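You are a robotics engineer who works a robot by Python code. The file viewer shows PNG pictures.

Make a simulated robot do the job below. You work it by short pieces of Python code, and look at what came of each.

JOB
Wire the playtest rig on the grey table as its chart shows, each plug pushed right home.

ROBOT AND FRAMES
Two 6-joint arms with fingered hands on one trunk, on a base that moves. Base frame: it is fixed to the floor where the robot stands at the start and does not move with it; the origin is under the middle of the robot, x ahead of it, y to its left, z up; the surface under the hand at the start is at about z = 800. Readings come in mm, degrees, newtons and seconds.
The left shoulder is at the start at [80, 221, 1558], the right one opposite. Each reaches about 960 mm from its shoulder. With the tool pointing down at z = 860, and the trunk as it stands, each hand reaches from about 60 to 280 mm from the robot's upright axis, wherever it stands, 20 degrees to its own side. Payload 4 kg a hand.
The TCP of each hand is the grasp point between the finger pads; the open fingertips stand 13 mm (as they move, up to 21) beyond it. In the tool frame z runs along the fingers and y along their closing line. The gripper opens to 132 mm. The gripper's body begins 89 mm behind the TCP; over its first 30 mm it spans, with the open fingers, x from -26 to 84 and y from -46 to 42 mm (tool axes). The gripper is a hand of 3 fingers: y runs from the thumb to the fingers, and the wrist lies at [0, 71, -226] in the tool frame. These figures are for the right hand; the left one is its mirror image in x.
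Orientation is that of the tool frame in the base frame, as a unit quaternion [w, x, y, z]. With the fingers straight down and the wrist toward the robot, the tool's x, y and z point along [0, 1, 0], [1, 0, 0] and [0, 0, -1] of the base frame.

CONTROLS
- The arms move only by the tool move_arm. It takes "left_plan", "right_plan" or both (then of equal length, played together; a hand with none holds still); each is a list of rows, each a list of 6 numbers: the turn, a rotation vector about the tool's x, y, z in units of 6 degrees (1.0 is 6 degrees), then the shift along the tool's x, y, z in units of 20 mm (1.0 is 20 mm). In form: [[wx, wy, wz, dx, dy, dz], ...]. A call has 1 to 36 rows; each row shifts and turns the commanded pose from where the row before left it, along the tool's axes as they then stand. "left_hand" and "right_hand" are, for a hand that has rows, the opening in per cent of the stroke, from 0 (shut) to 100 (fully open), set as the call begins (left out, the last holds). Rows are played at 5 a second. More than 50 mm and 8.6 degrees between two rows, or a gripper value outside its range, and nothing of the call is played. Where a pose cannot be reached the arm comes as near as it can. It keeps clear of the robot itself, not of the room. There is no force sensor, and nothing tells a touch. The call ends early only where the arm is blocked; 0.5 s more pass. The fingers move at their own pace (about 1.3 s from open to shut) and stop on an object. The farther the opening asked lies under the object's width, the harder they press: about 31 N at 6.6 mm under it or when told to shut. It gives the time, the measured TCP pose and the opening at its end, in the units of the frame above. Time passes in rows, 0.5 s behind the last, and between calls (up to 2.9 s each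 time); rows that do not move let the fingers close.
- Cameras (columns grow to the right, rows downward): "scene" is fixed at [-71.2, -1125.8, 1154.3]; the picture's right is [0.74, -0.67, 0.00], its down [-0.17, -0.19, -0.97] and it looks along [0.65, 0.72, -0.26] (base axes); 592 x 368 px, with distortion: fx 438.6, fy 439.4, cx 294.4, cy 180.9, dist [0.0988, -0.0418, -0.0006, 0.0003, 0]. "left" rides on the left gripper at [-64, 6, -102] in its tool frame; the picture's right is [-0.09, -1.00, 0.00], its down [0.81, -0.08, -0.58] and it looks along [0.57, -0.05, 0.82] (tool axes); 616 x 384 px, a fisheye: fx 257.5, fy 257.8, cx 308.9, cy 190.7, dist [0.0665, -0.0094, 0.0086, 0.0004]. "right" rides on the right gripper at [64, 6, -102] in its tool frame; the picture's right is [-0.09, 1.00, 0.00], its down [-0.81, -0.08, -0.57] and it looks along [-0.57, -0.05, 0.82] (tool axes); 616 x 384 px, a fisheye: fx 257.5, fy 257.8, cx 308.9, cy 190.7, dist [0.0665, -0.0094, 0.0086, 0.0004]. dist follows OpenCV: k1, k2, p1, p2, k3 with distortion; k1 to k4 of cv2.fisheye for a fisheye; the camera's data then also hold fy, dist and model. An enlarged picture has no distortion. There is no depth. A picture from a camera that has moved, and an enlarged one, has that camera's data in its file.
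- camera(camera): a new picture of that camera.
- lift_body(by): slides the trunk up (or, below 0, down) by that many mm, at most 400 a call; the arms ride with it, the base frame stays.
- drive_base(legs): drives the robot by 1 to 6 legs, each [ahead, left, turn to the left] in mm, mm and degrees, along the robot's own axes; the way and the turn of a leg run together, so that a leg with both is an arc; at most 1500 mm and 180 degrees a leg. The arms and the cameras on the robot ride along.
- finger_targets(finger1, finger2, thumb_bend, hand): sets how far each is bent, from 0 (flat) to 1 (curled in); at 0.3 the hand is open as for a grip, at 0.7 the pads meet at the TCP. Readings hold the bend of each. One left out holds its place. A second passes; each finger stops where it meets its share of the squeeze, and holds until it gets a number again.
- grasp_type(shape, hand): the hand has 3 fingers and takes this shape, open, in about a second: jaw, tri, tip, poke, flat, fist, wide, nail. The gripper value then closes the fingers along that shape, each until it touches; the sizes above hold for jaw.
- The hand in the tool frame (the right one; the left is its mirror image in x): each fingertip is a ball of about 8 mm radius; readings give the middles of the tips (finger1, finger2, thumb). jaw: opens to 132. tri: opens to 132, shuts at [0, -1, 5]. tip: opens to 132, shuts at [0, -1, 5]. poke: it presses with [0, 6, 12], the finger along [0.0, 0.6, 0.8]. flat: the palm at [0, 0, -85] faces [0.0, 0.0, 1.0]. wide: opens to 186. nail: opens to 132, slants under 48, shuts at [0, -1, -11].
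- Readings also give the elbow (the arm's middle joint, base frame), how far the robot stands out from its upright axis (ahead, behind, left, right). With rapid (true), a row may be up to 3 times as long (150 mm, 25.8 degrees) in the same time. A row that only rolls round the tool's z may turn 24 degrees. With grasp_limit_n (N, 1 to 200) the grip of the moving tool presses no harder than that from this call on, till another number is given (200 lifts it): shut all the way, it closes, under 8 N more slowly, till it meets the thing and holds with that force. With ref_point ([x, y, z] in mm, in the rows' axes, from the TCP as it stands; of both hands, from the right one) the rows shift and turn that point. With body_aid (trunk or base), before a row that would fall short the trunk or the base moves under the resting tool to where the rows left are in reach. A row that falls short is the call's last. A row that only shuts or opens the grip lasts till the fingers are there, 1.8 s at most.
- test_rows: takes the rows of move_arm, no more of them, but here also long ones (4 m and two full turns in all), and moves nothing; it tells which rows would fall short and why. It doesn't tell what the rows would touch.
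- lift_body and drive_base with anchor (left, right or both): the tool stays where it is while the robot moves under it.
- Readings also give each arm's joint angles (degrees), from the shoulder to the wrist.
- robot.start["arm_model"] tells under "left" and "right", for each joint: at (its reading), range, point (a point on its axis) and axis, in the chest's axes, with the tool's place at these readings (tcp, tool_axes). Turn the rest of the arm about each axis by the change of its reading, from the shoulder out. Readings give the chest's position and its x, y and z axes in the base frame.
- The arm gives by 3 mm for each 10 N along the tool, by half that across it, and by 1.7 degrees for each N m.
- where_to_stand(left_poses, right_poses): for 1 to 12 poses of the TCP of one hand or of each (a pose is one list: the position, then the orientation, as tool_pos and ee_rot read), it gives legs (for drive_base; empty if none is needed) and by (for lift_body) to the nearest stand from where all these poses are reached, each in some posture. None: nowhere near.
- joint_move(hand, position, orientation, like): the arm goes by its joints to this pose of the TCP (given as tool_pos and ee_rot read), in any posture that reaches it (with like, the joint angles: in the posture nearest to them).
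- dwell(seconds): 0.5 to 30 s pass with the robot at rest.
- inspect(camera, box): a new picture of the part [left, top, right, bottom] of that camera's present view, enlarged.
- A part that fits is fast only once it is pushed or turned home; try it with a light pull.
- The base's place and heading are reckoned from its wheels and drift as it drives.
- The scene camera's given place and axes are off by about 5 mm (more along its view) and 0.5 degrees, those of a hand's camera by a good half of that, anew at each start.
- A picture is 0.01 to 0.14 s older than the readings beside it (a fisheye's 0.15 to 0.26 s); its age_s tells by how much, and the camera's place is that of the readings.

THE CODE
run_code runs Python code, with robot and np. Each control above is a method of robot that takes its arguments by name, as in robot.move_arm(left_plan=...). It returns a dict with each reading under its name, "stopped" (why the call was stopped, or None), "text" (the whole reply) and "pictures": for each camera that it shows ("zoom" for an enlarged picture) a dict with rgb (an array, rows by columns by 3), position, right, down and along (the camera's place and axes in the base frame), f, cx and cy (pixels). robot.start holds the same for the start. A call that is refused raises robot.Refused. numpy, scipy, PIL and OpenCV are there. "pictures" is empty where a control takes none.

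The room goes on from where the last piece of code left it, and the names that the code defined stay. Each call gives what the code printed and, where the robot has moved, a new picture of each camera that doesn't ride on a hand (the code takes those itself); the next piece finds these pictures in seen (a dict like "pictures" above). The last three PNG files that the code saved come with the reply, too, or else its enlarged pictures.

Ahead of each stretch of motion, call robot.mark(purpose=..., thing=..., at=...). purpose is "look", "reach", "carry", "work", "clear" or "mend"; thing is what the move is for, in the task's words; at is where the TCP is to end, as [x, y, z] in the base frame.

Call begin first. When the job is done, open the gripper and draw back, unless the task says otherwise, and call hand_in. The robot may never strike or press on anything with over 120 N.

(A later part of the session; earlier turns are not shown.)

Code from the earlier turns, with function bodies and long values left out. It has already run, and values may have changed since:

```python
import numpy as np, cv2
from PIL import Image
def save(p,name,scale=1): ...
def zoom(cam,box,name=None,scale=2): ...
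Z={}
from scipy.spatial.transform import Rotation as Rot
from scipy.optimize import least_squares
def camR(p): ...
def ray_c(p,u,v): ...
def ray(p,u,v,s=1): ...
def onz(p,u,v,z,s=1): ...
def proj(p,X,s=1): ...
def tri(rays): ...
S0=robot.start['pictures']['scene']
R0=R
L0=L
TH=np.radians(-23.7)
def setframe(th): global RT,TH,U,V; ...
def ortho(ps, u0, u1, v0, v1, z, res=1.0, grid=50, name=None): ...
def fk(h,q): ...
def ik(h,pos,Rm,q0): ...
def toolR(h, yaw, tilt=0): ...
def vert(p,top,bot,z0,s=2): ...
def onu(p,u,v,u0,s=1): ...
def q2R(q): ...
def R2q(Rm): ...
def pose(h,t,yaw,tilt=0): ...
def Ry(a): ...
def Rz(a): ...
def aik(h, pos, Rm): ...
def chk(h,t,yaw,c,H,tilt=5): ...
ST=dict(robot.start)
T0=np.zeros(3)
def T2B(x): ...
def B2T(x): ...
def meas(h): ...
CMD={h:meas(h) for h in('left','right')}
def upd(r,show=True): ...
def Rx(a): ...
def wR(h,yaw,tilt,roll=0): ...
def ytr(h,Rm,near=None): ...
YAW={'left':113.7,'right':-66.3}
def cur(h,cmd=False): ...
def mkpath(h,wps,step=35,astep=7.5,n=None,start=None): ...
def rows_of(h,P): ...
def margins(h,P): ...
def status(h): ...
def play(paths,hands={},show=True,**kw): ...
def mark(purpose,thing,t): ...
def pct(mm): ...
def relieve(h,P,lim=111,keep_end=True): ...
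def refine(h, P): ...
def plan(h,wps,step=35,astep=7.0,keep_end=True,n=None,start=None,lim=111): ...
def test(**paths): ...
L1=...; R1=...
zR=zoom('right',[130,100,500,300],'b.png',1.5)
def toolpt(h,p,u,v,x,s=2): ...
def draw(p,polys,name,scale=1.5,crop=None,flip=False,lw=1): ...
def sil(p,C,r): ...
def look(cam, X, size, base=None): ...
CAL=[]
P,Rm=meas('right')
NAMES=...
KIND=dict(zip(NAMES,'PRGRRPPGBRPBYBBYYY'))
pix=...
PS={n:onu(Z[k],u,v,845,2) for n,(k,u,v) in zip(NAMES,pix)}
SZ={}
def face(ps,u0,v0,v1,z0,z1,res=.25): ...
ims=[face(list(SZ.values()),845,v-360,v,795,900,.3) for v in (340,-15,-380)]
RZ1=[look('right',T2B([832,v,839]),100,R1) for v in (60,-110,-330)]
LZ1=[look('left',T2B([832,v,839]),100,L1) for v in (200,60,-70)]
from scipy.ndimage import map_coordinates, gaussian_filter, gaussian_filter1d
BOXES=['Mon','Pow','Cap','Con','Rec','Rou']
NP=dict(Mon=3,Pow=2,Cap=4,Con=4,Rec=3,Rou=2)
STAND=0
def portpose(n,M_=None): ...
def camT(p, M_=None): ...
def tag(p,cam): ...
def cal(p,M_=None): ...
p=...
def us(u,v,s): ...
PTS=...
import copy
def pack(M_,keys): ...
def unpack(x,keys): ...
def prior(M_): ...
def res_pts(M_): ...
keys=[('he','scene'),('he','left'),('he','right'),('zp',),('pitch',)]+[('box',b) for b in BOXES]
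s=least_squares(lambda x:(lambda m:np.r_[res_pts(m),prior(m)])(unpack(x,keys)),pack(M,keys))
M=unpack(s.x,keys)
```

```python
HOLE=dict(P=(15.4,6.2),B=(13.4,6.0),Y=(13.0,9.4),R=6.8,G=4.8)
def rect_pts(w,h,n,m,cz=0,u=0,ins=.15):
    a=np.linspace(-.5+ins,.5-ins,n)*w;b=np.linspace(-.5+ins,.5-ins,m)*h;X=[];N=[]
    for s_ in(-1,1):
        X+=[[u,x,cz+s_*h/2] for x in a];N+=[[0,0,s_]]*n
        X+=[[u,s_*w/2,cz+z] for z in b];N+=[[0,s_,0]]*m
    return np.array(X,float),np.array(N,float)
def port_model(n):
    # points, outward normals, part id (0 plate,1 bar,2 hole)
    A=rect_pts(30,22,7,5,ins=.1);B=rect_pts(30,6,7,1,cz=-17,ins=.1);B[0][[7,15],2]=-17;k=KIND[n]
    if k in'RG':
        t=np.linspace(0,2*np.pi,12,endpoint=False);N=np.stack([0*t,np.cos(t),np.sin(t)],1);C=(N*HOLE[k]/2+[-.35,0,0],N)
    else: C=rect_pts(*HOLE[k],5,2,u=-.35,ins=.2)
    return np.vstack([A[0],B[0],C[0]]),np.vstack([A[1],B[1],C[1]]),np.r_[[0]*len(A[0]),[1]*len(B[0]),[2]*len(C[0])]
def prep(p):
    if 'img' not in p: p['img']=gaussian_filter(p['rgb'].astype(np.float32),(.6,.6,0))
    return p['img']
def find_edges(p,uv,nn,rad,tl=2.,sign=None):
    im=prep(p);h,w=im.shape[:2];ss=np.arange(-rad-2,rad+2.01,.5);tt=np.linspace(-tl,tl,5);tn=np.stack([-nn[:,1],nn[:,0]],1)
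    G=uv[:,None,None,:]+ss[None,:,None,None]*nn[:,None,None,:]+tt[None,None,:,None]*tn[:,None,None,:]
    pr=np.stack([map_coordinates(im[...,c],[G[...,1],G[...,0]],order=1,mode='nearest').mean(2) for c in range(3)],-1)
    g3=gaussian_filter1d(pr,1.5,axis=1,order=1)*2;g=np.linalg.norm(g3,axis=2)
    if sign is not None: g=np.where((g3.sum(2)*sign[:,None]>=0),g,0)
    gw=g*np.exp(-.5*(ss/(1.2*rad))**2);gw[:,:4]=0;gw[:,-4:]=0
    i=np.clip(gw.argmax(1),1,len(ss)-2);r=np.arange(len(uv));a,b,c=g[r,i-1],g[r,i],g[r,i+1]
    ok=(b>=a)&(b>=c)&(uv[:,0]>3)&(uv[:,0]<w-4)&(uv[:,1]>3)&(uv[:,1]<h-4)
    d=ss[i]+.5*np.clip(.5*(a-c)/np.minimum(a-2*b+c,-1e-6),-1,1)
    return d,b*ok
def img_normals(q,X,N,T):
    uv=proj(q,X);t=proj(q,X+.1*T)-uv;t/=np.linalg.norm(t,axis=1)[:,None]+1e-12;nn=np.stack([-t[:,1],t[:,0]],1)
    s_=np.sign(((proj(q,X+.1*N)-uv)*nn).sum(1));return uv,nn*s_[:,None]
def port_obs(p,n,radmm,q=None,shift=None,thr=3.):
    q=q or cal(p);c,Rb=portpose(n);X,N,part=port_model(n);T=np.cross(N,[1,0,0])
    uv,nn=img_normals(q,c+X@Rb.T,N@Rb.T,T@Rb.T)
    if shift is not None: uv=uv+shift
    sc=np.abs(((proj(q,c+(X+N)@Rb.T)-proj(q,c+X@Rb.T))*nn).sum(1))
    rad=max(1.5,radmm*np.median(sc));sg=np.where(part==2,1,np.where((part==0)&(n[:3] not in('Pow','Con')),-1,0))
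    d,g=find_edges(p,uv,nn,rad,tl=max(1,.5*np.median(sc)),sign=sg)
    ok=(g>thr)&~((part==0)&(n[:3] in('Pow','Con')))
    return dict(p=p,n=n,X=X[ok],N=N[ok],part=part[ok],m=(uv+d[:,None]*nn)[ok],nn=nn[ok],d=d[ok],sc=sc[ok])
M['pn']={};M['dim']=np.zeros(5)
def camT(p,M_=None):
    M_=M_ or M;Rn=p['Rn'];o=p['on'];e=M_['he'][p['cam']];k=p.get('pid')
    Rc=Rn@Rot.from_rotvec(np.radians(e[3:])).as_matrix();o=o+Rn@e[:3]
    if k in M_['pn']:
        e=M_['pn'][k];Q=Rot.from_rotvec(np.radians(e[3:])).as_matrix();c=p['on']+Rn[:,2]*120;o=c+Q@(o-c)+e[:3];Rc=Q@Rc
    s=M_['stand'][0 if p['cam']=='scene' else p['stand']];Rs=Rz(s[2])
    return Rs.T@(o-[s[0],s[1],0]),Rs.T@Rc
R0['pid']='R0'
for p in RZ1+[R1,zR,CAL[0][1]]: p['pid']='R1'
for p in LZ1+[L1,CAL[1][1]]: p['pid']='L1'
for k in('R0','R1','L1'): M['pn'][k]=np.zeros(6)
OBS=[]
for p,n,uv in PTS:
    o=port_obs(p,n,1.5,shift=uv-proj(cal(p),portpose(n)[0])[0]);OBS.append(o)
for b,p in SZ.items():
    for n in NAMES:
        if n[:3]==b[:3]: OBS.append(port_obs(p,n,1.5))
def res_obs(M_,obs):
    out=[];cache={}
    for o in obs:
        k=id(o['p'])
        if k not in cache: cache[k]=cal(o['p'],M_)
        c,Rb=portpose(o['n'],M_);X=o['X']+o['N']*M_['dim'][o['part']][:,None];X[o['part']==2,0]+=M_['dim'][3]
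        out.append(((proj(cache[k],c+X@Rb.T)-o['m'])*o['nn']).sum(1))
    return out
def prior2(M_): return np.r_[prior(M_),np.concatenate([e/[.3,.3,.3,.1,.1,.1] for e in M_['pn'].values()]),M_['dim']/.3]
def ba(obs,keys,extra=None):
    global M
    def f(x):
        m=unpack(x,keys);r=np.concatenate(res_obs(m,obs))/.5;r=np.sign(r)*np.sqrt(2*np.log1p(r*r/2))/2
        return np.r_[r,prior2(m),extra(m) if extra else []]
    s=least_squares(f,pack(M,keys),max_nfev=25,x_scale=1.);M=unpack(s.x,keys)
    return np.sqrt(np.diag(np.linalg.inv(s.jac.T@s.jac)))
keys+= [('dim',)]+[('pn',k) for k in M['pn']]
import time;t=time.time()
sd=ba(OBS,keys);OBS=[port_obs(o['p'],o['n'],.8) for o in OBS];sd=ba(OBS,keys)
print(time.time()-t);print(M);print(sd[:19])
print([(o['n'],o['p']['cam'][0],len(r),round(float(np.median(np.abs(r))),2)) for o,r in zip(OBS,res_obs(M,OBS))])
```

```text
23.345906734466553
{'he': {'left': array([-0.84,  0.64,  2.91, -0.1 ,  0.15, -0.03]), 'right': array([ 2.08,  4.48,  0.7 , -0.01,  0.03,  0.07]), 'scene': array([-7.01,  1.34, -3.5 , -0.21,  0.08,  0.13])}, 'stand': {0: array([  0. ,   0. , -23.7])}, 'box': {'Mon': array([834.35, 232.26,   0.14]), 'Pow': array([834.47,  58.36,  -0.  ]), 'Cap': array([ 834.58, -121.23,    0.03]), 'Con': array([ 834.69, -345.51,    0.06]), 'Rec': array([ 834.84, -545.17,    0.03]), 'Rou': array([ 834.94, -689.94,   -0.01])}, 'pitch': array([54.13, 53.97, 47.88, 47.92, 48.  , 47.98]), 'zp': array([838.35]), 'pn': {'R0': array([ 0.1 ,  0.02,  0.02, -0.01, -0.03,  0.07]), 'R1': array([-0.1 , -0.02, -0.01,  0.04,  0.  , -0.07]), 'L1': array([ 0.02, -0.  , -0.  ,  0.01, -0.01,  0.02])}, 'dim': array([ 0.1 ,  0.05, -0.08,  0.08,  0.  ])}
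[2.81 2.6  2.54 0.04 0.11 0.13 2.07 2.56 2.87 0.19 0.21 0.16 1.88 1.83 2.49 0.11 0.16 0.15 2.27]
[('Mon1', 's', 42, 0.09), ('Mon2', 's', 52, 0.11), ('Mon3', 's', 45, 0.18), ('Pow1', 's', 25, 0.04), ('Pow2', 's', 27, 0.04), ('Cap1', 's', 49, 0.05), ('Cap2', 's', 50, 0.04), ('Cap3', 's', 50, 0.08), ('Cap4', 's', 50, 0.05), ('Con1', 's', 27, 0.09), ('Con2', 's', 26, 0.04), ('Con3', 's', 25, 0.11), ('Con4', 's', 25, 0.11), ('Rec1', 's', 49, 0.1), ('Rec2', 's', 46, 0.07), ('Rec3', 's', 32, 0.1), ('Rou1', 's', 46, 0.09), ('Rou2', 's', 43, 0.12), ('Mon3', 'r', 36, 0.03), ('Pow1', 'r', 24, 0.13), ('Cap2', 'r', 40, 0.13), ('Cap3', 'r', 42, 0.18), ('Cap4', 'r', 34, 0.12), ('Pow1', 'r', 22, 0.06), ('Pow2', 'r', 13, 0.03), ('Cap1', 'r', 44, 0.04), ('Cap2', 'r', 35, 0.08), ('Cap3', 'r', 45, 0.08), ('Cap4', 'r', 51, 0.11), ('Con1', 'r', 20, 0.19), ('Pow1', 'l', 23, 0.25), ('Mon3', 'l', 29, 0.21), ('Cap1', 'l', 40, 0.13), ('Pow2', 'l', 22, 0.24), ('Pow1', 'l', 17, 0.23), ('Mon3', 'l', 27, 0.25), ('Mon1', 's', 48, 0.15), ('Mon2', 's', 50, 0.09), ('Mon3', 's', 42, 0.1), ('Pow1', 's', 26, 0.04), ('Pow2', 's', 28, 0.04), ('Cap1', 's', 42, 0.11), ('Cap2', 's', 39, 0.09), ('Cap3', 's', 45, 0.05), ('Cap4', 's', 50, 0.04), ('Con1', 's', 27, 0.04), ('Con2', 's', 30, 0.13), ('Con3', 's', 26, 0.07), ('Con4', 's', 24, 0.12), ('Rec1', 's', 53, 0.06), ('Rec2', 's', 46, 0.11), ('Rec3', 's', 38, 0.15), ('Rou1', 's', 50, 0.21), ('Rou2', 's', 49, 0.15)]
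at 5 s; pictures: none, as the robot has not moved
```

```python
def setstand(k):
    global T0,STAND
    STAND=k;s=M['stand'][k];setframe(np.radians(s[2]));T0=np.array([s[0],s[1],0.])
def robotT():
    x,y,a=ST['robot x, y, heading'];return np.r_[B2T([x,y,0])[:2],a-np.degrees(TH)]
def leg_to(u,v,a):
    r=robotT();da=a-r[2];d=Rz(-r[2]-da/2)@[u-r[0],v-r[1],0]
    if abs(da)>.01: d=d*(np.radians(da)/2)/np.sin(np.radians(da)/2)
    return [float(d[0]),float(d[1]),float(da)]
def drive(legs,**kw):
    a0=ST['robot x, y, heading'][2]
    r=upd(robot.drive_base(legs=legs,**kw));k=max(M['stand'])+1;M['stand'][k]=M['stand'][STAND].copy();setstand(k)
    for h in YAW:
        if kw.get('anchor') not in(h,'both'): YAW[h]+=ST['robot x, y, heading'][2]-a0
        CMD[h]=meas(h)
    print('robot',robotT());status('left');status('right');return r
def shot(cam):
    p=tag(robot.camera(camera=cam)['pictures'][cam],cam)
    if cam!='scene': p['pid']=cam[0]+'%.1f'%ST['time_s'];p['tcp']=meas(cam)
    return p
def look(cam,X,size,base=None):
    # X in the table frame
    b=base or (S0 if cam=='scene' else shot(cam))
    u,v=proj(cal(b),X)[0];h,w=b['rgb'].shape[:2];sy=size if cam!='scene' else size*0.62
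    p=tag(zoom(cam,[max(0,u-size/2),max(0,v-sy/2),min(w,u+size/2),min(h,v+sy/2)]),cam)
    if cam!='scene': p['tcp']=meas(cam);p['tips']=np.array(ST[cam+'_fingertips']);p['pid']=b['pid']
    return p
leg=leg_to(330,-95,robotT()[2]);print(leg)
mark('reach','yellow cable plug',[733,-28,875])
drive([leg])
R2=shot('right');L2=shot('left');save(R2,'a.png',2);save(L2,'b.png',2)
```

```text
[263.08361701973894, -220.43071266372516, 0.0]
robot [330.17 -97.84  23.8 ]
left t=7.7 [540.55 269.28 978.8   34.28  25.17  -0.01] gap 34.6 q [-18. -31. 122. -46. -91. -54.] chestz 1558.1
right t=7.7 [737.25 -27.05 875.5  -84.8    5.09  13.92] gap 33.3 q [ -22.   -2.   86.   14. -107.   44.] chestz 1558.1
at 8 s; pictures: scene, a.png, b.png
```

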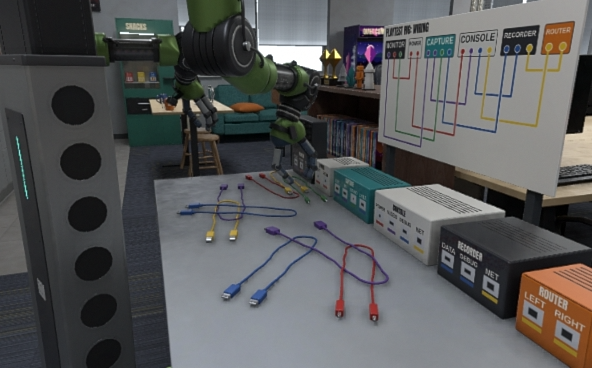

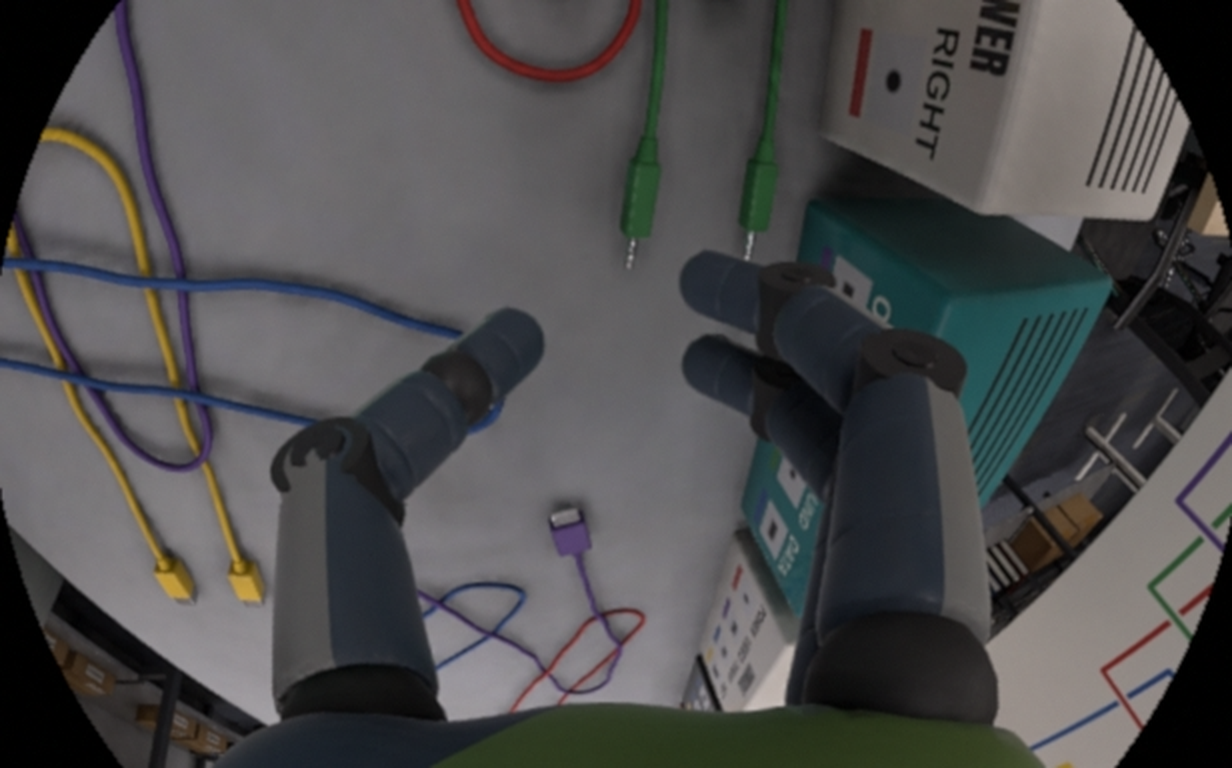

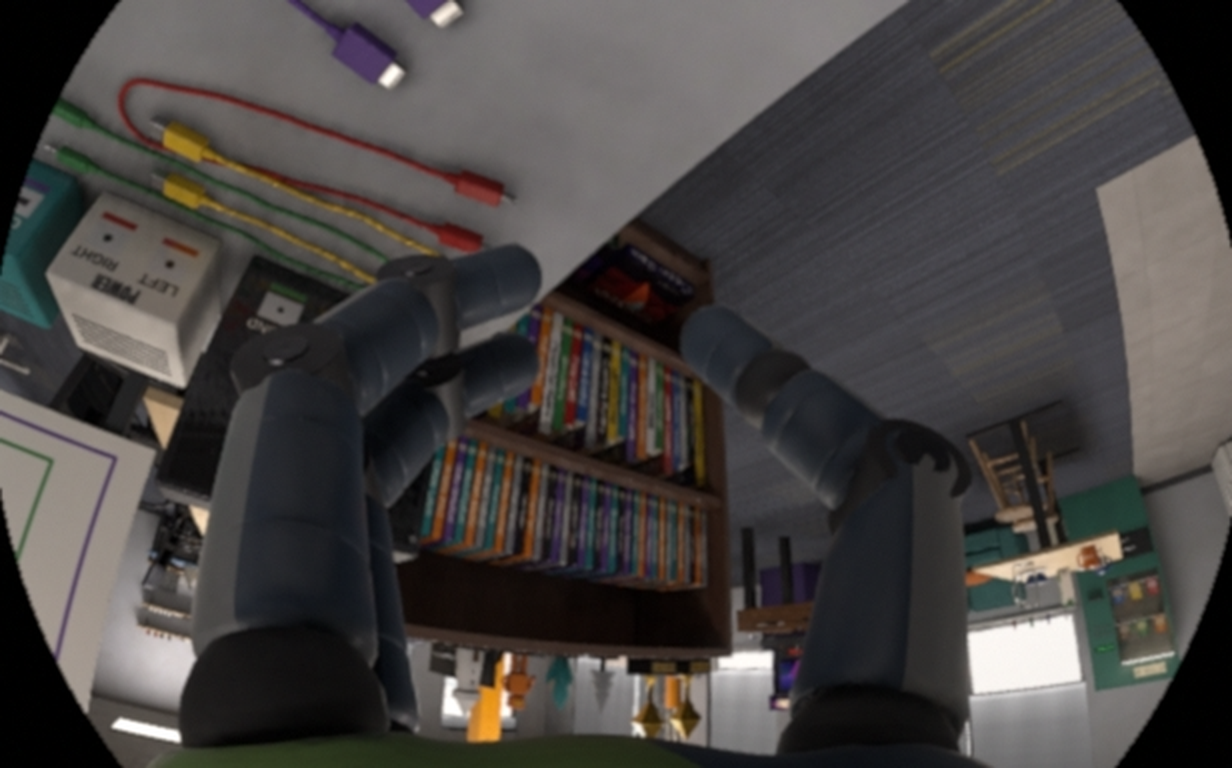

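```python
def rectify(q,c,A,B,wa,wb,res):
    a=np.arange(-wa,wa+1e-6,res);b=np.arange(-wb,wb+1e-6,res);BB,AA=np.meshgrid(b,a,indexing='ij')
    X=c+AA.reshape(-1,1)*A+BB.reshape(-1,1)*B;uv=proj(q,X).astype(np.float32).reshape(AA.shape+(2,))
    return cv2.remap(np.ascontiguousarray(q['rgb']).astype(np.uint8),uv[...,0],uv[...,1],cv2.INTER_LINEAR,borderMode=cv2.BORDER_REPLICATE)
def port_find(p,n,rng=8):
    q=cal(p);c,Rb=portpose(n);res=.25;W=30+rng
    im=gaussian_filter(rectify(q,c,Rb[:,1],Rb[:,2],W,W,res).astype(float),(1.5,1.5,0))
    gv=np.gradient(im,axis=1);gz=np.gradient(im,axis=0);gv=np.minimum(np.linalg.norm(gv,axis=2),6);gz=np.minimum(np.linalg.norm(gz,axis=2),6)
    X,N,part=port_model(n);k=int(rng/res);sc=np.zeros((2*k+1,2*k+1))
    for x,nn,pt in zip(X,N,part):
        i=int(round((x[2]+W)/res));j=int(round((x[1]+W)/res))
        sc+=(abs(nn[1])*gv[i-k:i+k+1,j-k:j+k+1]+abs(nn[2])*gz[i-k:i+k+1,j-k:j+k+1])*(2 if pt==2 else 1)
    i,j=np.unravel_index(sc.argmax(),sc.shape);d=np.array([0,(j-k)*res,(i-k)*res])
    return d,proj(q,c+Rb@d)[0]-proj(q,c)[0]
def add_ports(p,names,rng=8,verbose=True):
    out=[]
    if p['cam']!='scene': M['pn'].setdefault(p['pid'],np.zeros(6))
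    for n in names:
        d,sh=port_find(p,n,rng);o=port_obs(p,n,.8,shift=sh);out.append(o)
        if verbose: print(n,p['cam'],d[1:],len(o['X']),end=' | ')
    return out
def port_lines(n):
    c,Rb=portpose(n);L=[]
    def rc(w,h,cz=0,u=0): return c+np.array([[u,-w/2,cz-h/2],[u,w/2,cz-h/2],[u,w/2,cz+h/2],[u,-w/2,cz+h/2],[u,-w/2,cz-h/2]])@Rb.T
    L=[rc(30,22),rc(30,6,-17)];k=KIND[n]
    if k in'RG':
        t=np.linspace(0,2*np.pi,25);L.append(c+np.stack([0*t-.35,np.cos(t)*HOLE[k]/2,np.sin(t)*HOLE[k]/2],1)@Rb.T)
    else: L.append(rc(*HOLE[k],0,-.35))
    return [(x,(0,255,0)) for x in L]
def montage(ims,name,cols=2,scale=1):
    h=max(i.shape[0] for i in ims);w=max(i.shape[1] for i in ims);rws=(len(ims)+cols-1)//cols;o=np.zeros((h*rws,w*cols,3),np.uint8)
    for k,i in enumerate(ims): o[k//cols*h:k//cols*h+i.shape[0],k%cols*w:k%cols*w+i.shape[1]]=i
    im=Image.fromarray(o)
    if scale!=1: im=im.resize((int(im.width*scale),int(im.height*scale)),Image.LANCZOS)
    im.save(name)
new=[];pics=[]
for cam,b,ns in [('right',R2,['Pow2']),('right',R2,['Cap4','Con1']),('left',L2,['Pow1','Pow2']),('left',L2,['Mon3'])]:
    p=look(cam,np.mean([portpose(n)[0] for n in ns],0),100,b);new+=add_ports(p,ns);pics.append((p,ns))
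sd=ba(new,[('stand',1)]);setstand(1);print(M['stand'])
print([(o['n'],o['p']['cam'][0],len(r),round(float(np.median(np.abs(r))),2)) for o,r in zip(new,res_obs(M,new))])
montage([draw(cal(p),sum([port_lines(n) for n in ns],[]),None,1) for p,ns in pics],'a.png')
```

```text
Pow2 right [-3.  3.] 26 | Cap4 right [1.25 3.5 ] 43 | Con1 right [2.   3.25] 19 | Pow1 left [-1.75  0.5 ] 22 | Pow2 left [-1.25  0.5 ] 23 | Mon3 left [-2.25  0.5 ] 32 | {0: array([  0. ,   0. , -23.7]), 1: array([ -0.98,  -6.87, -23.4 ])}
[('Pow2', 'r', 26, 6.21), ('Cap4', 'r', 43, 0.39), ('Con1', 'r', 19, 1.08), ('Pow1', 'l', 22, 0.33), ('Pow2', 'l', 23, 0.75), ('Mon3', 'l', 32, 0.17)]
at 8 s; pictures: a.png
```

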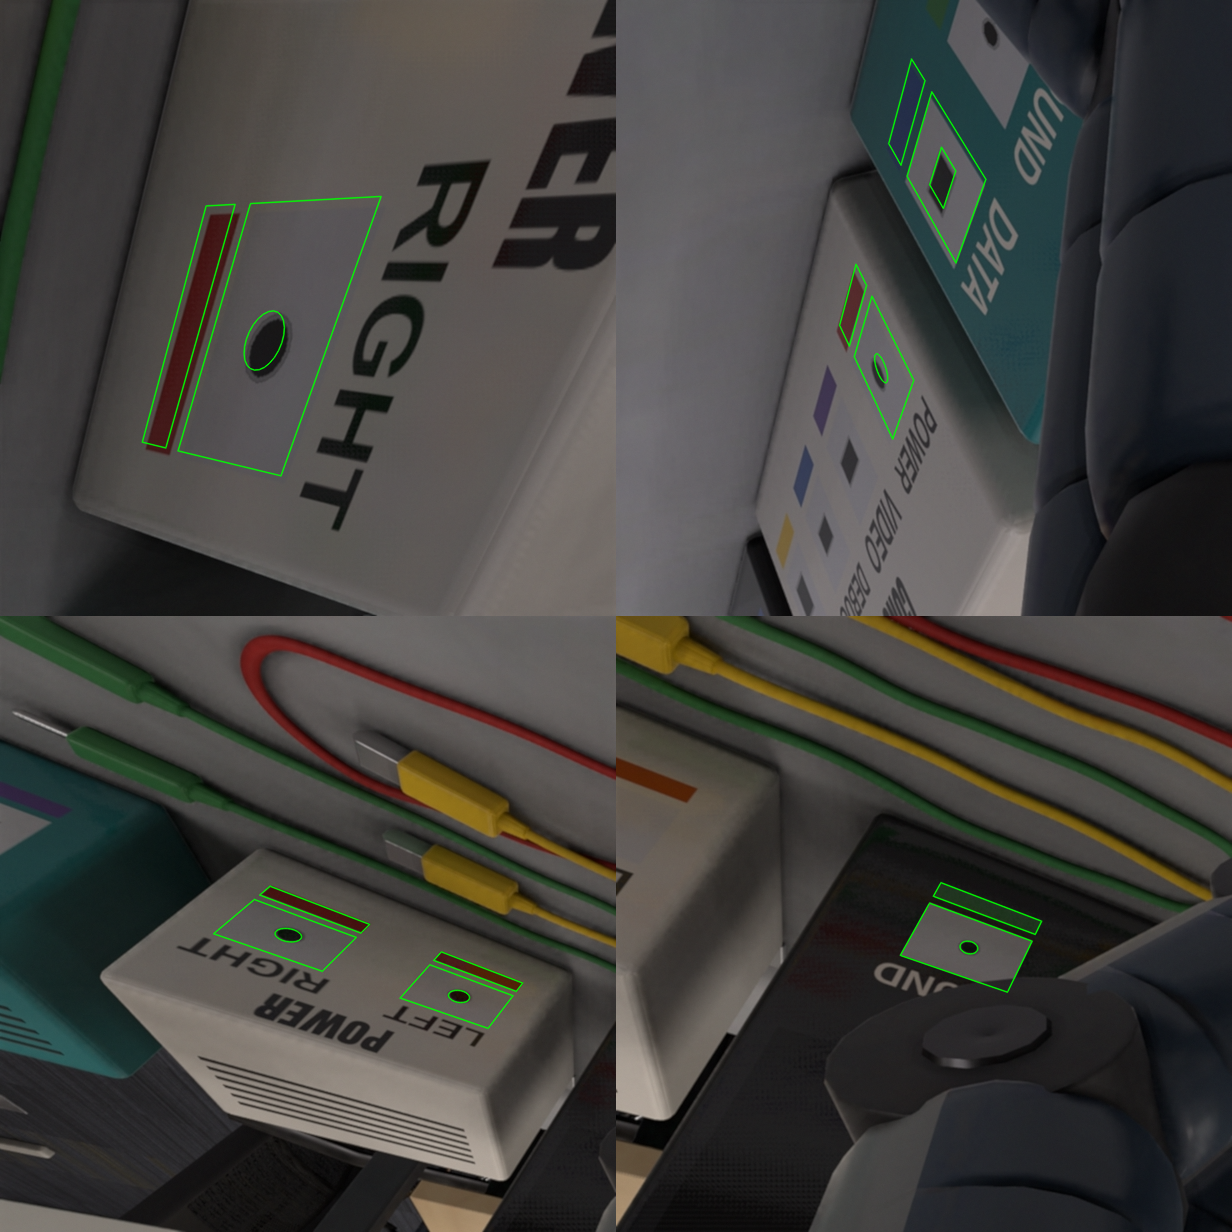

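```python
# tip observations: (picture, tool-frame point, tool pose, pixel, sigma mm)
TIPS=[]
pr,pl_,ps_=CAL[0][1],CAL[1][1],CAL[2][1]
tcpR1=(np.array([396.6,-100.8,876.0]),q2R([0.125,0.809,0.574,0.035]));tcpL1=(np.array([338.5,252.3,979.6]),q2R([-0.02,0.972,0.087,0.217]))
for p,tc,tips,uvs in [(pr,tcpR1,[[12,25,5],[-12,25,5],[0,-25.8,4.3]],[(728,295),(722,505),(209,441)]),(pl_,tcpL1,[[-12,24.5,5],[12,24.5,5],[0,-25.8,4.3]],[(171,292),(181,514),(701,449)])]:
    for t,uv in zip(tips,uvs): TIPS.append((p,np.array(t,float),tc,us(*uv,1.5),1.2))
def tool2cam(p,tc,M_=None):
    # camera pose in the tool frame (no pose noise)
    M_=M_ or M;e=M_['he'][p['cam']];Rn=tc[1].T@p['Rn'];o=tc[1].T@(p['on']-tc[0])
    return o+Rn@e[:3],Rn@Rot.from_rotvec(np.radians(e[3:])).as_matrix()
def calt(p,M_=None,tc=None):
    o,Rc=tool2cam(p,tc or p['tcp'],M_);q=dict(p);q.update(position=o,right=Rc[:,0],down=Rc[:,1],along=Rc[:,2]);return q
def res_tips(M_,w=1):
    r=[]
    for p,t,tc,uv,sg in TIPS:
        q=calt(p,M_,tc);r.append((proj(q,t)[0]-uv)*np.linalg.norm(t-q['position'])/p['f']/sg*w)
    return np.concatenate(r)
def okey(o,fam):
    p=o['p']
    if fam=='he': return ('he',p['cam'])
    if fam=='stand': return ('stand',0 if p['cam']=='scene' else p['stand'])
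    if fam=='pn': return ('pn',p.get('pid'))
    if fam=='box': return ('box',o['n'][:3])
    return (fam,)
def getp(M_,k): return M_[k[0]][k[1]] if len(k)==2 else M_[k[0]]
PN=np.array([.3,.3,.3,.08,.08,.08])
def prior2(M_): return np.r_[prior(M_),np.concatenate([e/PN for e in M_['pn'].values()]),M_['dim']/.3]
def ba(obs,keys,it=6,tipw=1):
    global M
    off={};i=0
    for k in keys: off[k]=i;i+=len(getp(M,k))
    n=i;fams=sorted({k[0] for k in keys})
    for itn in range(it):
        r0=res_obs(M,obs);st=np.r_[0,np.cumsum([len(r) for r in r0])];J=np.zeros((st[-1],n));e=1e-3
        for fam in fams:
            ks=[k for k in keys if k[0]==fam]
            for j in range(len(getp(M,ks[0]))):
                for k in ks: getp(M,k)[j]+=e
                r1=res_obs(M,obs)
                for k in ks: getp(M,k)[j]-=e
                for a,o in enumerate(obs):
                    k=okey(o,fam)
                    if k in off: J[st[a]:st[a+1],off[k]+j]=(r1[a]-r0[a])/e
        # robust weights about each observation's own median size
        sg=np.concatenate([np.full(len(r),.7 if o['p'].get('model')!='fisheye' else .5) for r,o in zip(r0,obs)])
        sc=np.concatenate([np.full(len(r),max(.5,2*np.median(np.abs(r))) if len(r) else 1) for r in r0])
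        r=np.concatenate(r0);w=1/sg/np.sqrt(1+(r/sc)**2)**(1 if itn<2 else 2)
        f=lambda:np.r_[prior2(M),res_tips(M,tipw)];p0=f();Jp=np.zeros((len(p0),n))
        for k in keys:
            a=getp(M,k)
            for j in range(len(a)):
                if k[0]=='stand': continue
                a[j]+=e;Jp[:,off[k]+j]=(f()-p0)/e;a[j]-=e
        A=np.vstack([J*w[:,None],Jp]);b=np.r_[r*w,p0];H=A.T@A+np.eye(n)*1e-4;dx=-np.linalg.solve(H,A.T@b)
        for k in keys: a=getp(M,k);a+=dx[off[k]:off[k]+len(a)]
    sd=np.sqrt(np.diag(np.linalg.inv(H)));setstand(STAND)
    return {k:sd[off[k]:off[k]+len(getp(M,k))] for k in keys}
def allkeys(): return [('he',c) for c in M['he']]+[('zp',),('pitch',),('dim',)]+[('box',b) for b in BOXES]+[('pn',k) for k in M['pn']]+[('stand',k) for k in M['stand'] if k]
def report(sd=None):
    for c in M['he']: print(c,M['he'][c],sd[('he',c)] if sd else '')
    print('zp',M['zp'],sd[('zp',)] if sd else '','pitch',M['pitch'],'dim',M['dim']);print('box',M['box']);print('stand',STAND,M['stand'][STAND])
def rep_obs(obs): print([(o['n'],o['p']['cam'][0],len(r),round(float(np.median(np.abs(r))),2)) for o,r in zip(obs,res_obs(M,obs)) if len(r)])
OBS+=new;t=time.time()
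sd=ba(OBS,allkeys(),tipw=0.01);report(sd);print(res_tips(M)*1.2)
sd=ba(OBS,allkeys(),tipw=1);report(sd);print(res_tips(M)*1.2,time.time()-t);rep_obs(new);print(M['pn'])
```

```text
left [-1.42  1.26  1.79 -0.05  0.16  0.02] [1.74 2.16 1.79 0.13 0.15 0.11]
right [1.29 5.04 0.89 0.04 0.02 0.05] [1.35 1.4  2.21 0.07 0.11 0.1 ]
scene [-8.04  1.51 -4.29 -0.21  0.1   0.13] [2.44 2.24 2.14 0.03 0.1  0.1 ]
zp [838.4] [1.94] pitch [54.18 53.93 47.87 47.91 48.02 47.99] dim [ 0.11  0.05 -0.1   0.08  0.  ]
box {'Mon': array([833.79, 231.74,   0.09]), 'Pow': array([833.84,  57.83,  -0.  ]), 'Cap': array([ 833.88, -121.77,    0.  ]), 'Con': array([ 833.9 , -346.09,    0.04]), 'Rec': array([ 833.96, -545.76,    0.01]), 'Rou': array([ 834.01, -690.53,   -0.03])}
stand 1 [  0.89  -3.65 -23.7 ]
[-1.17 -1.01 -0.94  0.35 -2.64  0.87  3.47  2.42  3.19  3.09  4.49  3.57]
left [ 2.03  4.11  0.42 -0.02  0.11  0.05] [0.68 0.72 1.4  0.11 0.14 0.09]
right [-0.06  5.28 -2.78  0.05  0.02  0.07] [0.59 0.64 1.05 0.07 0.1  0.1 ]
scene [-10.49  -1.17  -4.31  -0.2    0.12   0.14] [2.11 1.31 1.62 0.03 0.09 0.1 ]
zp [841.06] [1.] pitch [54.19 53.96 47.91 47.92 48.02 47.99] dim [ 0.11  0.06 -0.1   0.09  0.  ]
box {'Mon': array([832.25, 233.56,   0.07]), 'Pow': array([832.19,  59.48,  -0.04]), 'Cap': array([ 832.12, -120.28,   -0.03]), 'Con': array([ 832.02, -344.72,    0.01]), 'Rec': array([ 831.96, -544.47,   -0.02]), 'Rou': array([ 831.92, -689.26,   -0.06])}
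stand 1 [  0.74  -3.35 -23.68]
[-0.51 -0.52 -0.27  0.23 -0.47  0.95  0.33 -0.16  0.11  0.32  0.81  0.81] 10.527052640914917
[('Pow2', 'r', 26, 0.03), ('Cap4', 'r', 43, 0.11), ('Con1', 'r', 19, 0.13), ('Pow1', 'l', 22, 0.15), ('Pow2', 'l', 23, 0.18), ('Mon3', 'l', 32, 0.18)]
{'R0': array([ 0.16,  0.15, -0.04,  0.01, -0.01,  0.1 ]), 'R1': array([-0.17, -0.19,  0.07, -0.03, -0.02, -0.12]), 'L1': array([ 0.03,  0.03, -0.02,  0.02, -0.  ,  0.03]), 'r7.7': array([ 0.03,  0.09, -0.02,  0.05,  0.01,  0.01]), 'l7.7': array([-0.03, -0.09,  0.  , -0.02,  0.01, -0.03])}
at 8 s; pictures: none, as the robot has not moved
```

```python
DIM=dict(Y=np.array([28,15,13,1.2,12,11.7,8.]),B=np.array([28,16,10,1.2,10,12,4.5]),P=np.array([28,21,11,1.2,9,14,4.5]),R=np.array([28,12,12,1.2,10,5.5,5.5]),G=np.array([28,10,10,1.2,14,3.5,3.5]))
CK=dict(Y=[.5,.5,-1],B=[-.8,-.2,1],P=[.35,-1,.65],R=[1,-.5,-.5],G=[-.6,1,-.4])
def box_samples(o,c,half,dens=1.5,ins=1.):
    f=np.sign(o-c)*(np.abs(o-c)>half);S=[];A=[]
    for ax in range(3):
        a,b=[i for i in range(3) if i!=ax]
        for sa in(-1,1):
            for sb in(-1,1):
                if (f[a]==sa)!=(f[b]==sb):
                    m=max(half[ax]-ins,.1)
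                    for t in np.linspace(-m,m,max(2,int(2*m/dens))):
                        s=np.zeros(3);s[ax]=t/half[ax];s[a]=sa;s[b]=sb;S.append(s);A.append(ax)
    return np.array(S),np.array(A)
def box_pts(o,c,half,r,S,A):
    X=c+S*half;T=np.eye(3)[A];N=np.cross(T,X-o);N/=np.linalg.norm(N,axis=1)[:,None]
    N*=np.sign((N*(S*half*(1-T))).sum(1))[:,None]
    return X+r*N,N,T
def body_geo(D): return np.array([-D[0]/2,0,0]),D[:3]/2-D[3],D[3]
def seg_ray_dist(o,X,a,b):
    best=np.full(len(X),1e9);d=X-o;Ln=np.linalg.norm(d,axis=1);d=d/Ln[:,None];tb=np.zeros(len(X))
    for t in np.linspace(0,1,14):
        c=a+(b-a)*t;s=d@(c-o);e=np.linalg.norm(o+s[:,None]*d-c,axis=1);tb=np.where(e<best,s-Ln,tb);best=np.minimum(best,e)
    return best,tb
def ray_box(o,X,lo,hi):
    d=X-o;t1=(lo-o)/(d+1e-12);t2=(hi-o)/(d+1e-12);tn=np.minimum(t1,t2).max(1);tf=np.maximum(t1,t2).min(1);return (tn<tf)&(tn<1)
def chroma(p,k):
    c=p.setdefault('chr',{})
    if k not in c:
        g=prep(p)@np.array(CK[k],np.float32);c[k]={'img':np.stack([g/1.7]*3,-1)}
    return c[k]
def PR_(x): return Rz(x[3])@Ry(-x[4])@Rx(x[5])   # yaw, pitch up, roll
def plug_obs(p,q,k,x,D,radmm,occ=(),R0_=np.eye(3),thr=1.5):
    Rp=R0_@PR_(x);o=Rp.T@(q['position']-x[:3]);c,half,r=body_geo(D);S,A=box_samples(o,c,half)
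    X,N,T=box_pts(o,c,half,r,S,A)
    ok=seg_ray_dist(o,X,np.array([-D[0]-1,0,0]),np.array([-D[0]-22,0,0]))[0]>4.2
    ok&=~ray_box(o,X,np.array([0,-D[5]/2-.7,-D[6]/2-.7]),np.array([D[4]+.7,D[5]/2+.7,D[6]/2+.7]))|(o[0]<0)
    W=x[:3]+X@Rp.T
    for a,b,rr in occ:
        e,tb=seg_ray_dist(q['position'],W,a,b);ok&=~((e<rr)&(tb<2))
    uv,nn=img_normals(q,W,N@Rp.T,T@Rp.T);sc=q['f']/np.linalg.norm(o)
    d,g=find_edges(chroma(p,k),uv,nn,max(1.5,radmm*sc),tl=max(1,.4*sc),sign=-np.ones(len(uv)));ok&=g>thr
    return dict(q=q,S=S[ok],A=A[ok],m=(uv+d[:,None]*nn)[ok],nn=nn[ok],sc=sc)
def plug_res(ob,x,D,R0_=np.eye(3)):
    if not len(ob['S']): return np.zeros(0)
    Rp=R0_@PR_(x);o=Rp.T@(ob['q']['position']-x[:3]);X,N,T=box_pts(o,*body_geo(D),ob['S'],ob['A'])
    return ((proj(ob['q'],x[:3]+X@Rp.T)-ob['m'])*ob['nn']).sum(1)
def plug_init(p,q,k,x,D,rng=8,yr=0):
    # coarse search in place and yaw by colour overlap
    im=chroma(p,k)['img'][...,0];lum=prep(p).sum(2)+30;m=np.clip(im/lum*12,0,1);best=(-1e9,x)
    gx,gy=np.meshgrid(np.arange(-D[0]-4,4.1,2),np.arange(-D[1]/2-4,D[1]/2+4.1,1.5));G=np.stack([gx.ravel(),gy.ravel(),0*gx.ravel()],1)
    ins=(G[:,0]>-D[0])&(G[:,0]<0)&(np.abs(G[:,1])<D[1]/2);w=np.where(ins,1.,-.8)
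    ds=np.arange(-rng,rng+.1,1.);DD=np.array([[a,b,0] for a in ds for b in ds])
    for dy in np.arange(-yr,yr+.1,4):
        y=x.copy();y[3]+=dy;X=y[:3]+G@PR_(y).T;uv=proj(q,(X[None]+DD[:,None]).reshape(-1,3))
        s=map_coordinates(m,[uv[:,1],uv[:,0]],order=1).reshape(len(DD),-1)@w;i=s.argmax()
        if s[i]>best[0]: y[:3]+=DD[i];best=(s[i],y)
    return best[1]
def fit_plug(views,k,x0,sig,D0=None,dsig=None,occ=(),rads=(2.5,1.2,.6),R0_=np.eye(3),xp=None,verbose=True):
    D0=DIM[k].copy() if D0 is None else D0;x=np.array(x0,float);xp=x.copy() if xp is None else xp;D=D0.copy();nd=4 if dsig is not None else 0
    for rad in rads:
        obs=[plug_obs(p,q,k,x,D,rad,occ,R0_) for p,q in views]
        def f(z):
            Dd=D.copy();Dd[:nd]=z[6:]
            r=np.concatenate([plug_res(o,z[:6],Dd,R0_)/max(.7,o['sc']*rad*.12) for o in obs]);r=np.sign(r)*np.sqrt(np.log1p(r*r))
            return np.r_[r,(z[:6]-xp)/sig,(z[6:]-D0[:nd])/dsig if nd else []]
        s=least_squares(f,np.r_[x,D[:nd]],diff_step=None,max_nfev=30);x=s.x[:6];D[:nd]=s.x[6:]
    sd=np.sqrt(np.diag(np.linalg.inv(s.jac.T@s.jac)))
    if verbose: print(k,'x',x,'sd',sd[:6],'D' if nd else '',D[:nd],sd[6:],[(len(o['S']),round(float(np.median(np.abs(plug_res(o,x,D,R0_)))),2)) for o in obs if len(o['S'])])
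    return x,D
def plug_lines(q,k,x,D=None,R0_=np.eye(3)):
    D=DIM[k] if D is None else D;Rp=R0_@PR_(x);o=Rp.T@(q['position']-x[:3]);c,half,r=body_geo(D);S,A=box_samples(o,c,half,ins=0);X,N,T=box_pts(o,c,half,r,S,A);L=[]
    key=[tuple(np.r_[a,np.delete(s,a)]) for s,a in zip(S,A)]
    for kk in set(key): L.append((x[:3]+X[[i for i,z in enumerate(key) if z==kk]]@Rp.T,(0,255,255)))
    if k in'RG':
        n=np.cross([1,0,0],o);n/=np.linalg.norm(n);t=np.linspace(0,2*np.pi,20)
        for s_ in(-1,1): L.append((x[:3]+(np.array([[0,0,0],[D[4]-1,0,0]])+s_*n*D[5]/2)@Rp.T,(255,0,255)))
        L.append((x[:3]+np.stack([0*t+D[4],np.cos(t)*(D[5]/2-1),np.sin(t)*(D[5]/2-1)],1)@Rp.T,(255,0,255)))
    else:
        w,h,l=D[5]/2,D[6]/2,D[4]
        for s_ in(-1,1): L.append((x[:3]+np.array([[0,s_*w,h],[l-CH[0],s_*w,h],[l,s_*w,h-CH[1]],[l,s_*w,-h+CH[1]],[l-CH[0],s_*w,-h],[0,s_*w,-h]])@Rp.T,(255,0,255)))
        for a in([l-CH[0],h],[l,h-CH[1]],[l,-h+CH[1]]): L.append((x[:3]+np.array([[a[0],-w,a[1]],[a[0],w,a[1]]])@Rp.T,(255,0,255)))
    return L
CH=(1.5,1.)
ZT=801.
def view_crop(q,X,L,mm=45,px=450,flip=None):
    uv=proj(q,X)[0];sc=q['f']/np.linalg.norm(X-q['position']);s=px/(mm*sc)
    q2=dict(q);q2['cx']=(q['cx']-uv[0])*s+px/2;q2['cy']=(q['cy']-uv[1])*s+px/2;q2['f']=q['f']*s
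    if 'fy' in q: q2['fy']=q['fy']*s
    q2['rgb']=cv2.warpAffine(np.ascontiguousarray(q['rgb']).astype(np.uint8),np.array([[s,0,px/2-uv[0]*s],[0,s,px/2-uv[1]*s]]),(px,px),flags=cv2.INTER_CUBIC)
    return draw(q2,L,None,1,flip=(q.get('cam')!='scene') if flip is None else flip)
ims=[];FP={}
for nm,k,x0,cams in [('Y1a','Y',[743,73,0,-90],['left','scene']),('Ga','G',[764,-22,0,-93],['right','scene']),('P1a','P',[622,200,0,78],['left','scene']),('R1a','R',[673,295,0,85],['left','scene'])]:
    x=np.array([x0[0],x0[1],ZT+DIM[k][2]/2,x0[3],0,0.]);vs=[]
    for c in cams:
        p=look(c,x[:3]-PR_(x)[:,0]*10,100 if c!='scene' else 90,{'left':L2,'right':R2,'scene':S0}[c]);vs.append((p,cal(p)))
    x=plug_init(*vs[0],k,x,DIM[k],16,8)
    x,D=fit_plug(vs,k,x,np.array([10,10,3,10,3,3]),dsig=np.array([2,2,2,.5]));FP[nm]=x
    ims+=[view_crop(q,x[:3]-PR_(x)[:,0]*8,plug_lines(q,k,x,D),55,350) for p,q in vs]
montage(ims,'a.png',4)
```

```text
Y x [729.98  65.88 807.46 -98.01   0.02  -0.  ] sd [9.96 7.79 2.25 9.98 2.87 2.99] D [27.99 15.   12.99  1.2 ] [1.98 2.   1.95 0.5 ] [(1, 0.0)]
G x [759.01 -29.96 806.38 -97.94   0.1   -1.64] sd [0.12 0.15 0.35 0.43 1.13 1.57] D [27.47  9.58  9.55  1.56] [1.22 0.26 0.35 0.42] [(32, 0.06), (23, 0.06)]
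P x [624.77 186.47 806.47  79.6    0.66   1.33] sd [0.1  0.06 0.15 0.29 0.48 0.95] D [27.89 19.41 10.96  1.52] [0.09 0.17 0.43 0.38] [(38, 0.09), (30, 0.11)]
R x [663.65 278.28 807.4   98.41  -1.68   0.6 ] sd [0.2  0.15 0.16 1.02 1.24 2.08] D [27.39 11.29 11.26  1.25] [0.18 0.45 0.39 0.49] [(16, 0.23), (27, 0.1)]
at 8 s; pictures: a.png
```

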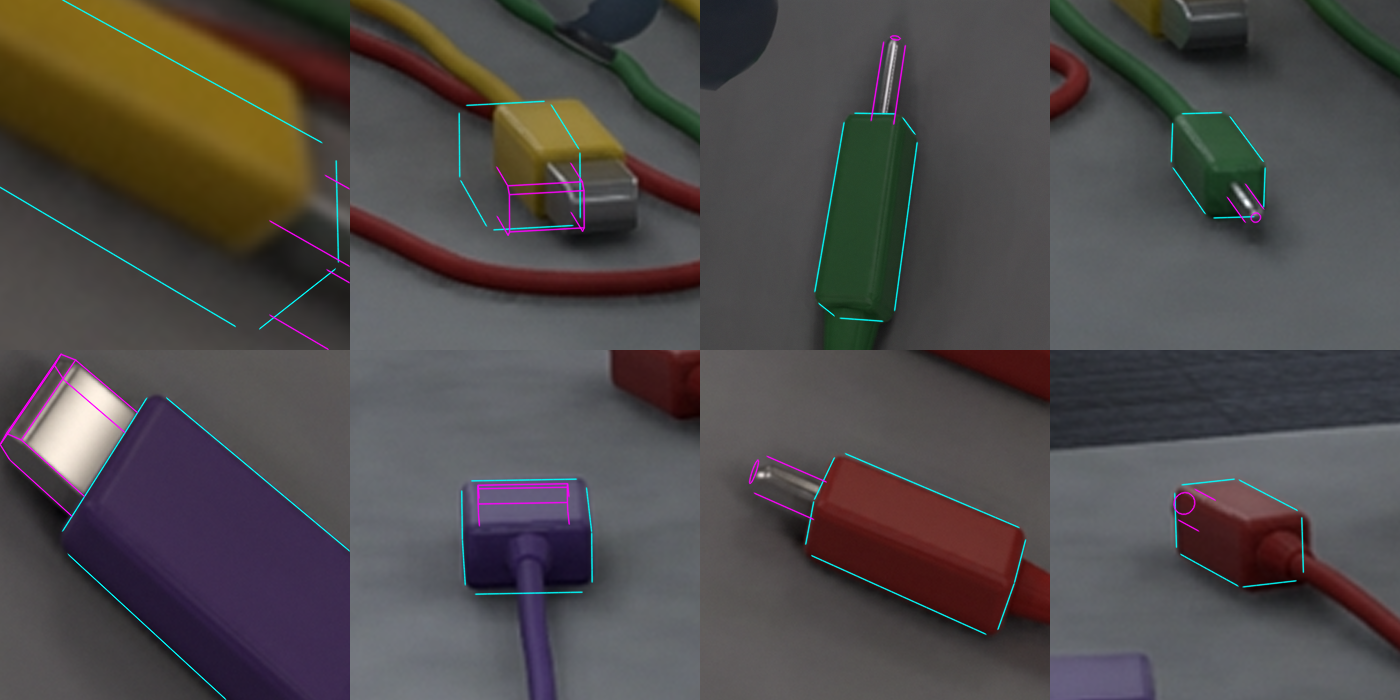

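```python
CT=dict(Y=.3,B=.14,P=.1,R=.3,G=.15)
def plug_init(p,q,k,x,D,rng=8,yr=0):
    im=chroma(p,k)['img'][...,0]*1.7;lum=prep(p).sum(2)+30;m=np.clip(im/lum/CT[k]*2-.6,0,1);best=(-1e9,x)
    gx,gy=np.meshgrid(np.arange(-D[0]-4.5,5,1.5),np.arange(-D[1]/2-4.5,D[1]/2+4.6,1.5));G=np.stack([gx.ravel(),gy.ravel(),0*gx.ravel()],1)
    ins=(G[:,0]>-D[0])&(G[:,0]<0)&(np.abs(G[:,1])<D[1]/2);w=np.where(ins,1.,-.6)
    ds=np.arange(-rng,rng+.1,1.);DD=np.array([[a,b,0] for a in ds for b in ds])
    for dy in np.arange(-yr,yr+.1,4):
        y=x.copy();y[3]+=dy;X=y[:3]+G@PR_(y).T;uv=proj(q,(X[None]+DD[:,None]).reshape(-1,3))
        s=map_coordinates(m,[uv[:,1],uv[:,0]],order=1).reshape(len(DD),-1)@w;i=s.argmax()
        if s[i]>best[0]: y[:3]+=DD[i];best=(s[i],y)
    return best[1]
DIM['P'][1]=19.6;DIM['G'][1:3]=9.7;DIM['R'][1:3]=11.6
for k in DIM: DIM[k][3]=1.5
x=np.array([741,70,807.5,-92,0,0.]);vs=[(R0,cal(R0))]
x=plug_init(*vs[0],'Y',x,DIM['Y'],12,8)
for c in('left','scene'):
    p=look(c,x[:3]+[0,10,0],100,{'left':L2,'scene':S0}[c]);vs.append((p,cal(p)))
x,D=fit_plug(vs,'Y',x,np.array([10,10,3,10,3,3]),dsig=np.array([.3,2,2,.3]));FP['Y1a']=x;DIM['Y'][:4]=D[:4]
montage([view_crop(q,x[:3]-PR_(x)[:,0]*8,plug_lines(q,'Y',x,D),60,400) for p,q in vs],'a.png',3)
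TILT=5.;BACK=21.
def grasp_pose(x,hc,back=BACK,tilt=TILT,dy=0):
    # hc: height of the thumb's middle over the table
    d=Rz(x[3])[:,0];c=x[:3]-d*back+Rz(x[3])[:,1]*dy;c[2]=ZT+hc
    return np.r_[c-toolR('right',x[3],tilt)[:,2]*4.7,x[3],tilt,0]
g=grasp_pose(x,11);hov=g+[0,0,30,0,0,0]
P=plan('right',[[738,40,868,-90,5,6],hov],step=30);test(right=P)
```

```text
Y x [737.91  66.44 807.45 -92.89  -1.15  -0.06] sd [0.35 0.16 0.4  0.9  0.98 2.28] D [27.87 14.63 11.33  1.57] [0.19 0.31 0.4  0.28] [(28, 0.14), (36, 0.11), (36, 0.06)]
right 6 rows; margins [8, 7, 7, 9, 11, 14, 16]
every row is in reach
right fingertips at the last pose, as now bent (base frame): [[740.0, -221.0, 841.0], [729.0, -242.0, 843.0], [689.0, -209.0, 843.0]]
at 8 s; pictures: scene, a.png
```

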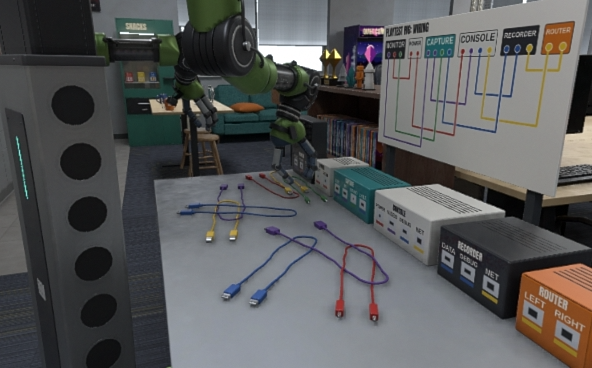

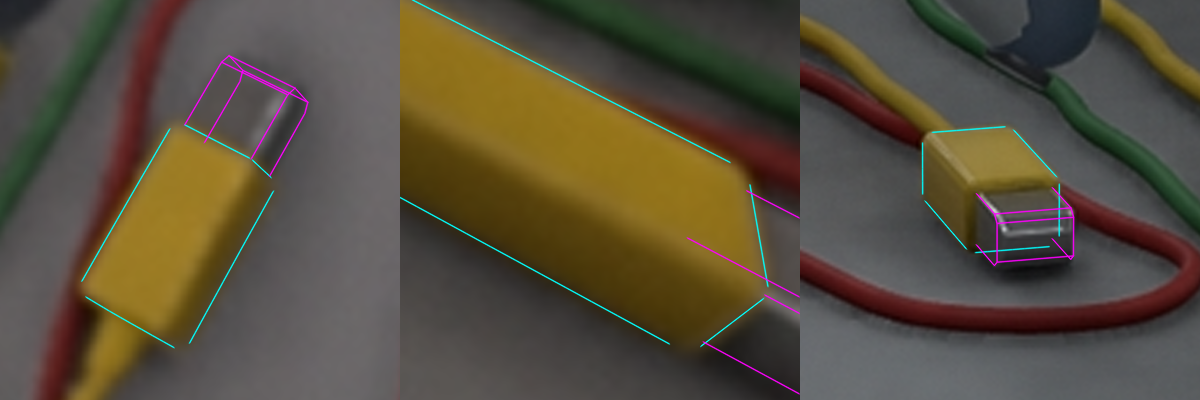

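```python
DIM['Y'][:4]=[28,14.7,11.6,1.5]
mark('reach','yellow cable plug',hov)
play({'right':P},{'right':pct(24)})
def tips_occ(h,frame='T'):
    tp=np.array(ST[h+'_fingertips']);out=[]
    for i,t in enumerate(tp):
        b=t+np.array([0,np.sign(t[1])*15,-19]);a=t
        if frame=='T':
            P_,Rm=meas(h);a=B2T(P_+Rm@a);b=B2T(P_+Rm@b)
        out.append((a,b,8.6))
    return out
R3=shot('right');p=look('right',x[:3],100,R3);q=cal(p)
x2,D=fit_plug([(p,q)],'Y',plug_init(p,q,'Y',x,DIM['Y'],4),np.array([5,5,1,5,2,2]),dsig=np.array([.2,.5,.5,.3]),occ=tips_occ('right'))
draw(q,plug_lines(q,'Y',x2,D)+[(sil(q,a,8),(255,255,0)) for a,b,r in tips_occ('right')],'a.png',1.5,flip=True)
save(R3,'b.png',2);print(ST['right_fingertips'])
```

```text
right t=9.4 [738.32  89.36 847.9  -92.92   4.9    0.07] gap 24.7 q [-25.  22.  48.  28. -99.  51.] chestz 1558.4
Y x [735.7   68.89 807.01 -92.63  -1.83   0.22] sd [0.07 0.52 0.86 0.12 1.25 0.41] D [27.9  14.92 11.6   1.69] [0.18 0.1  0.32 0.24] [(46, 0.06)]
[[11.6, 20.3, 4.9], [-12.1, 20.3, 4.7], [-0.7, -21.7, 4.0]]
at 9 s; pictures: scene, a.png, b.png
```

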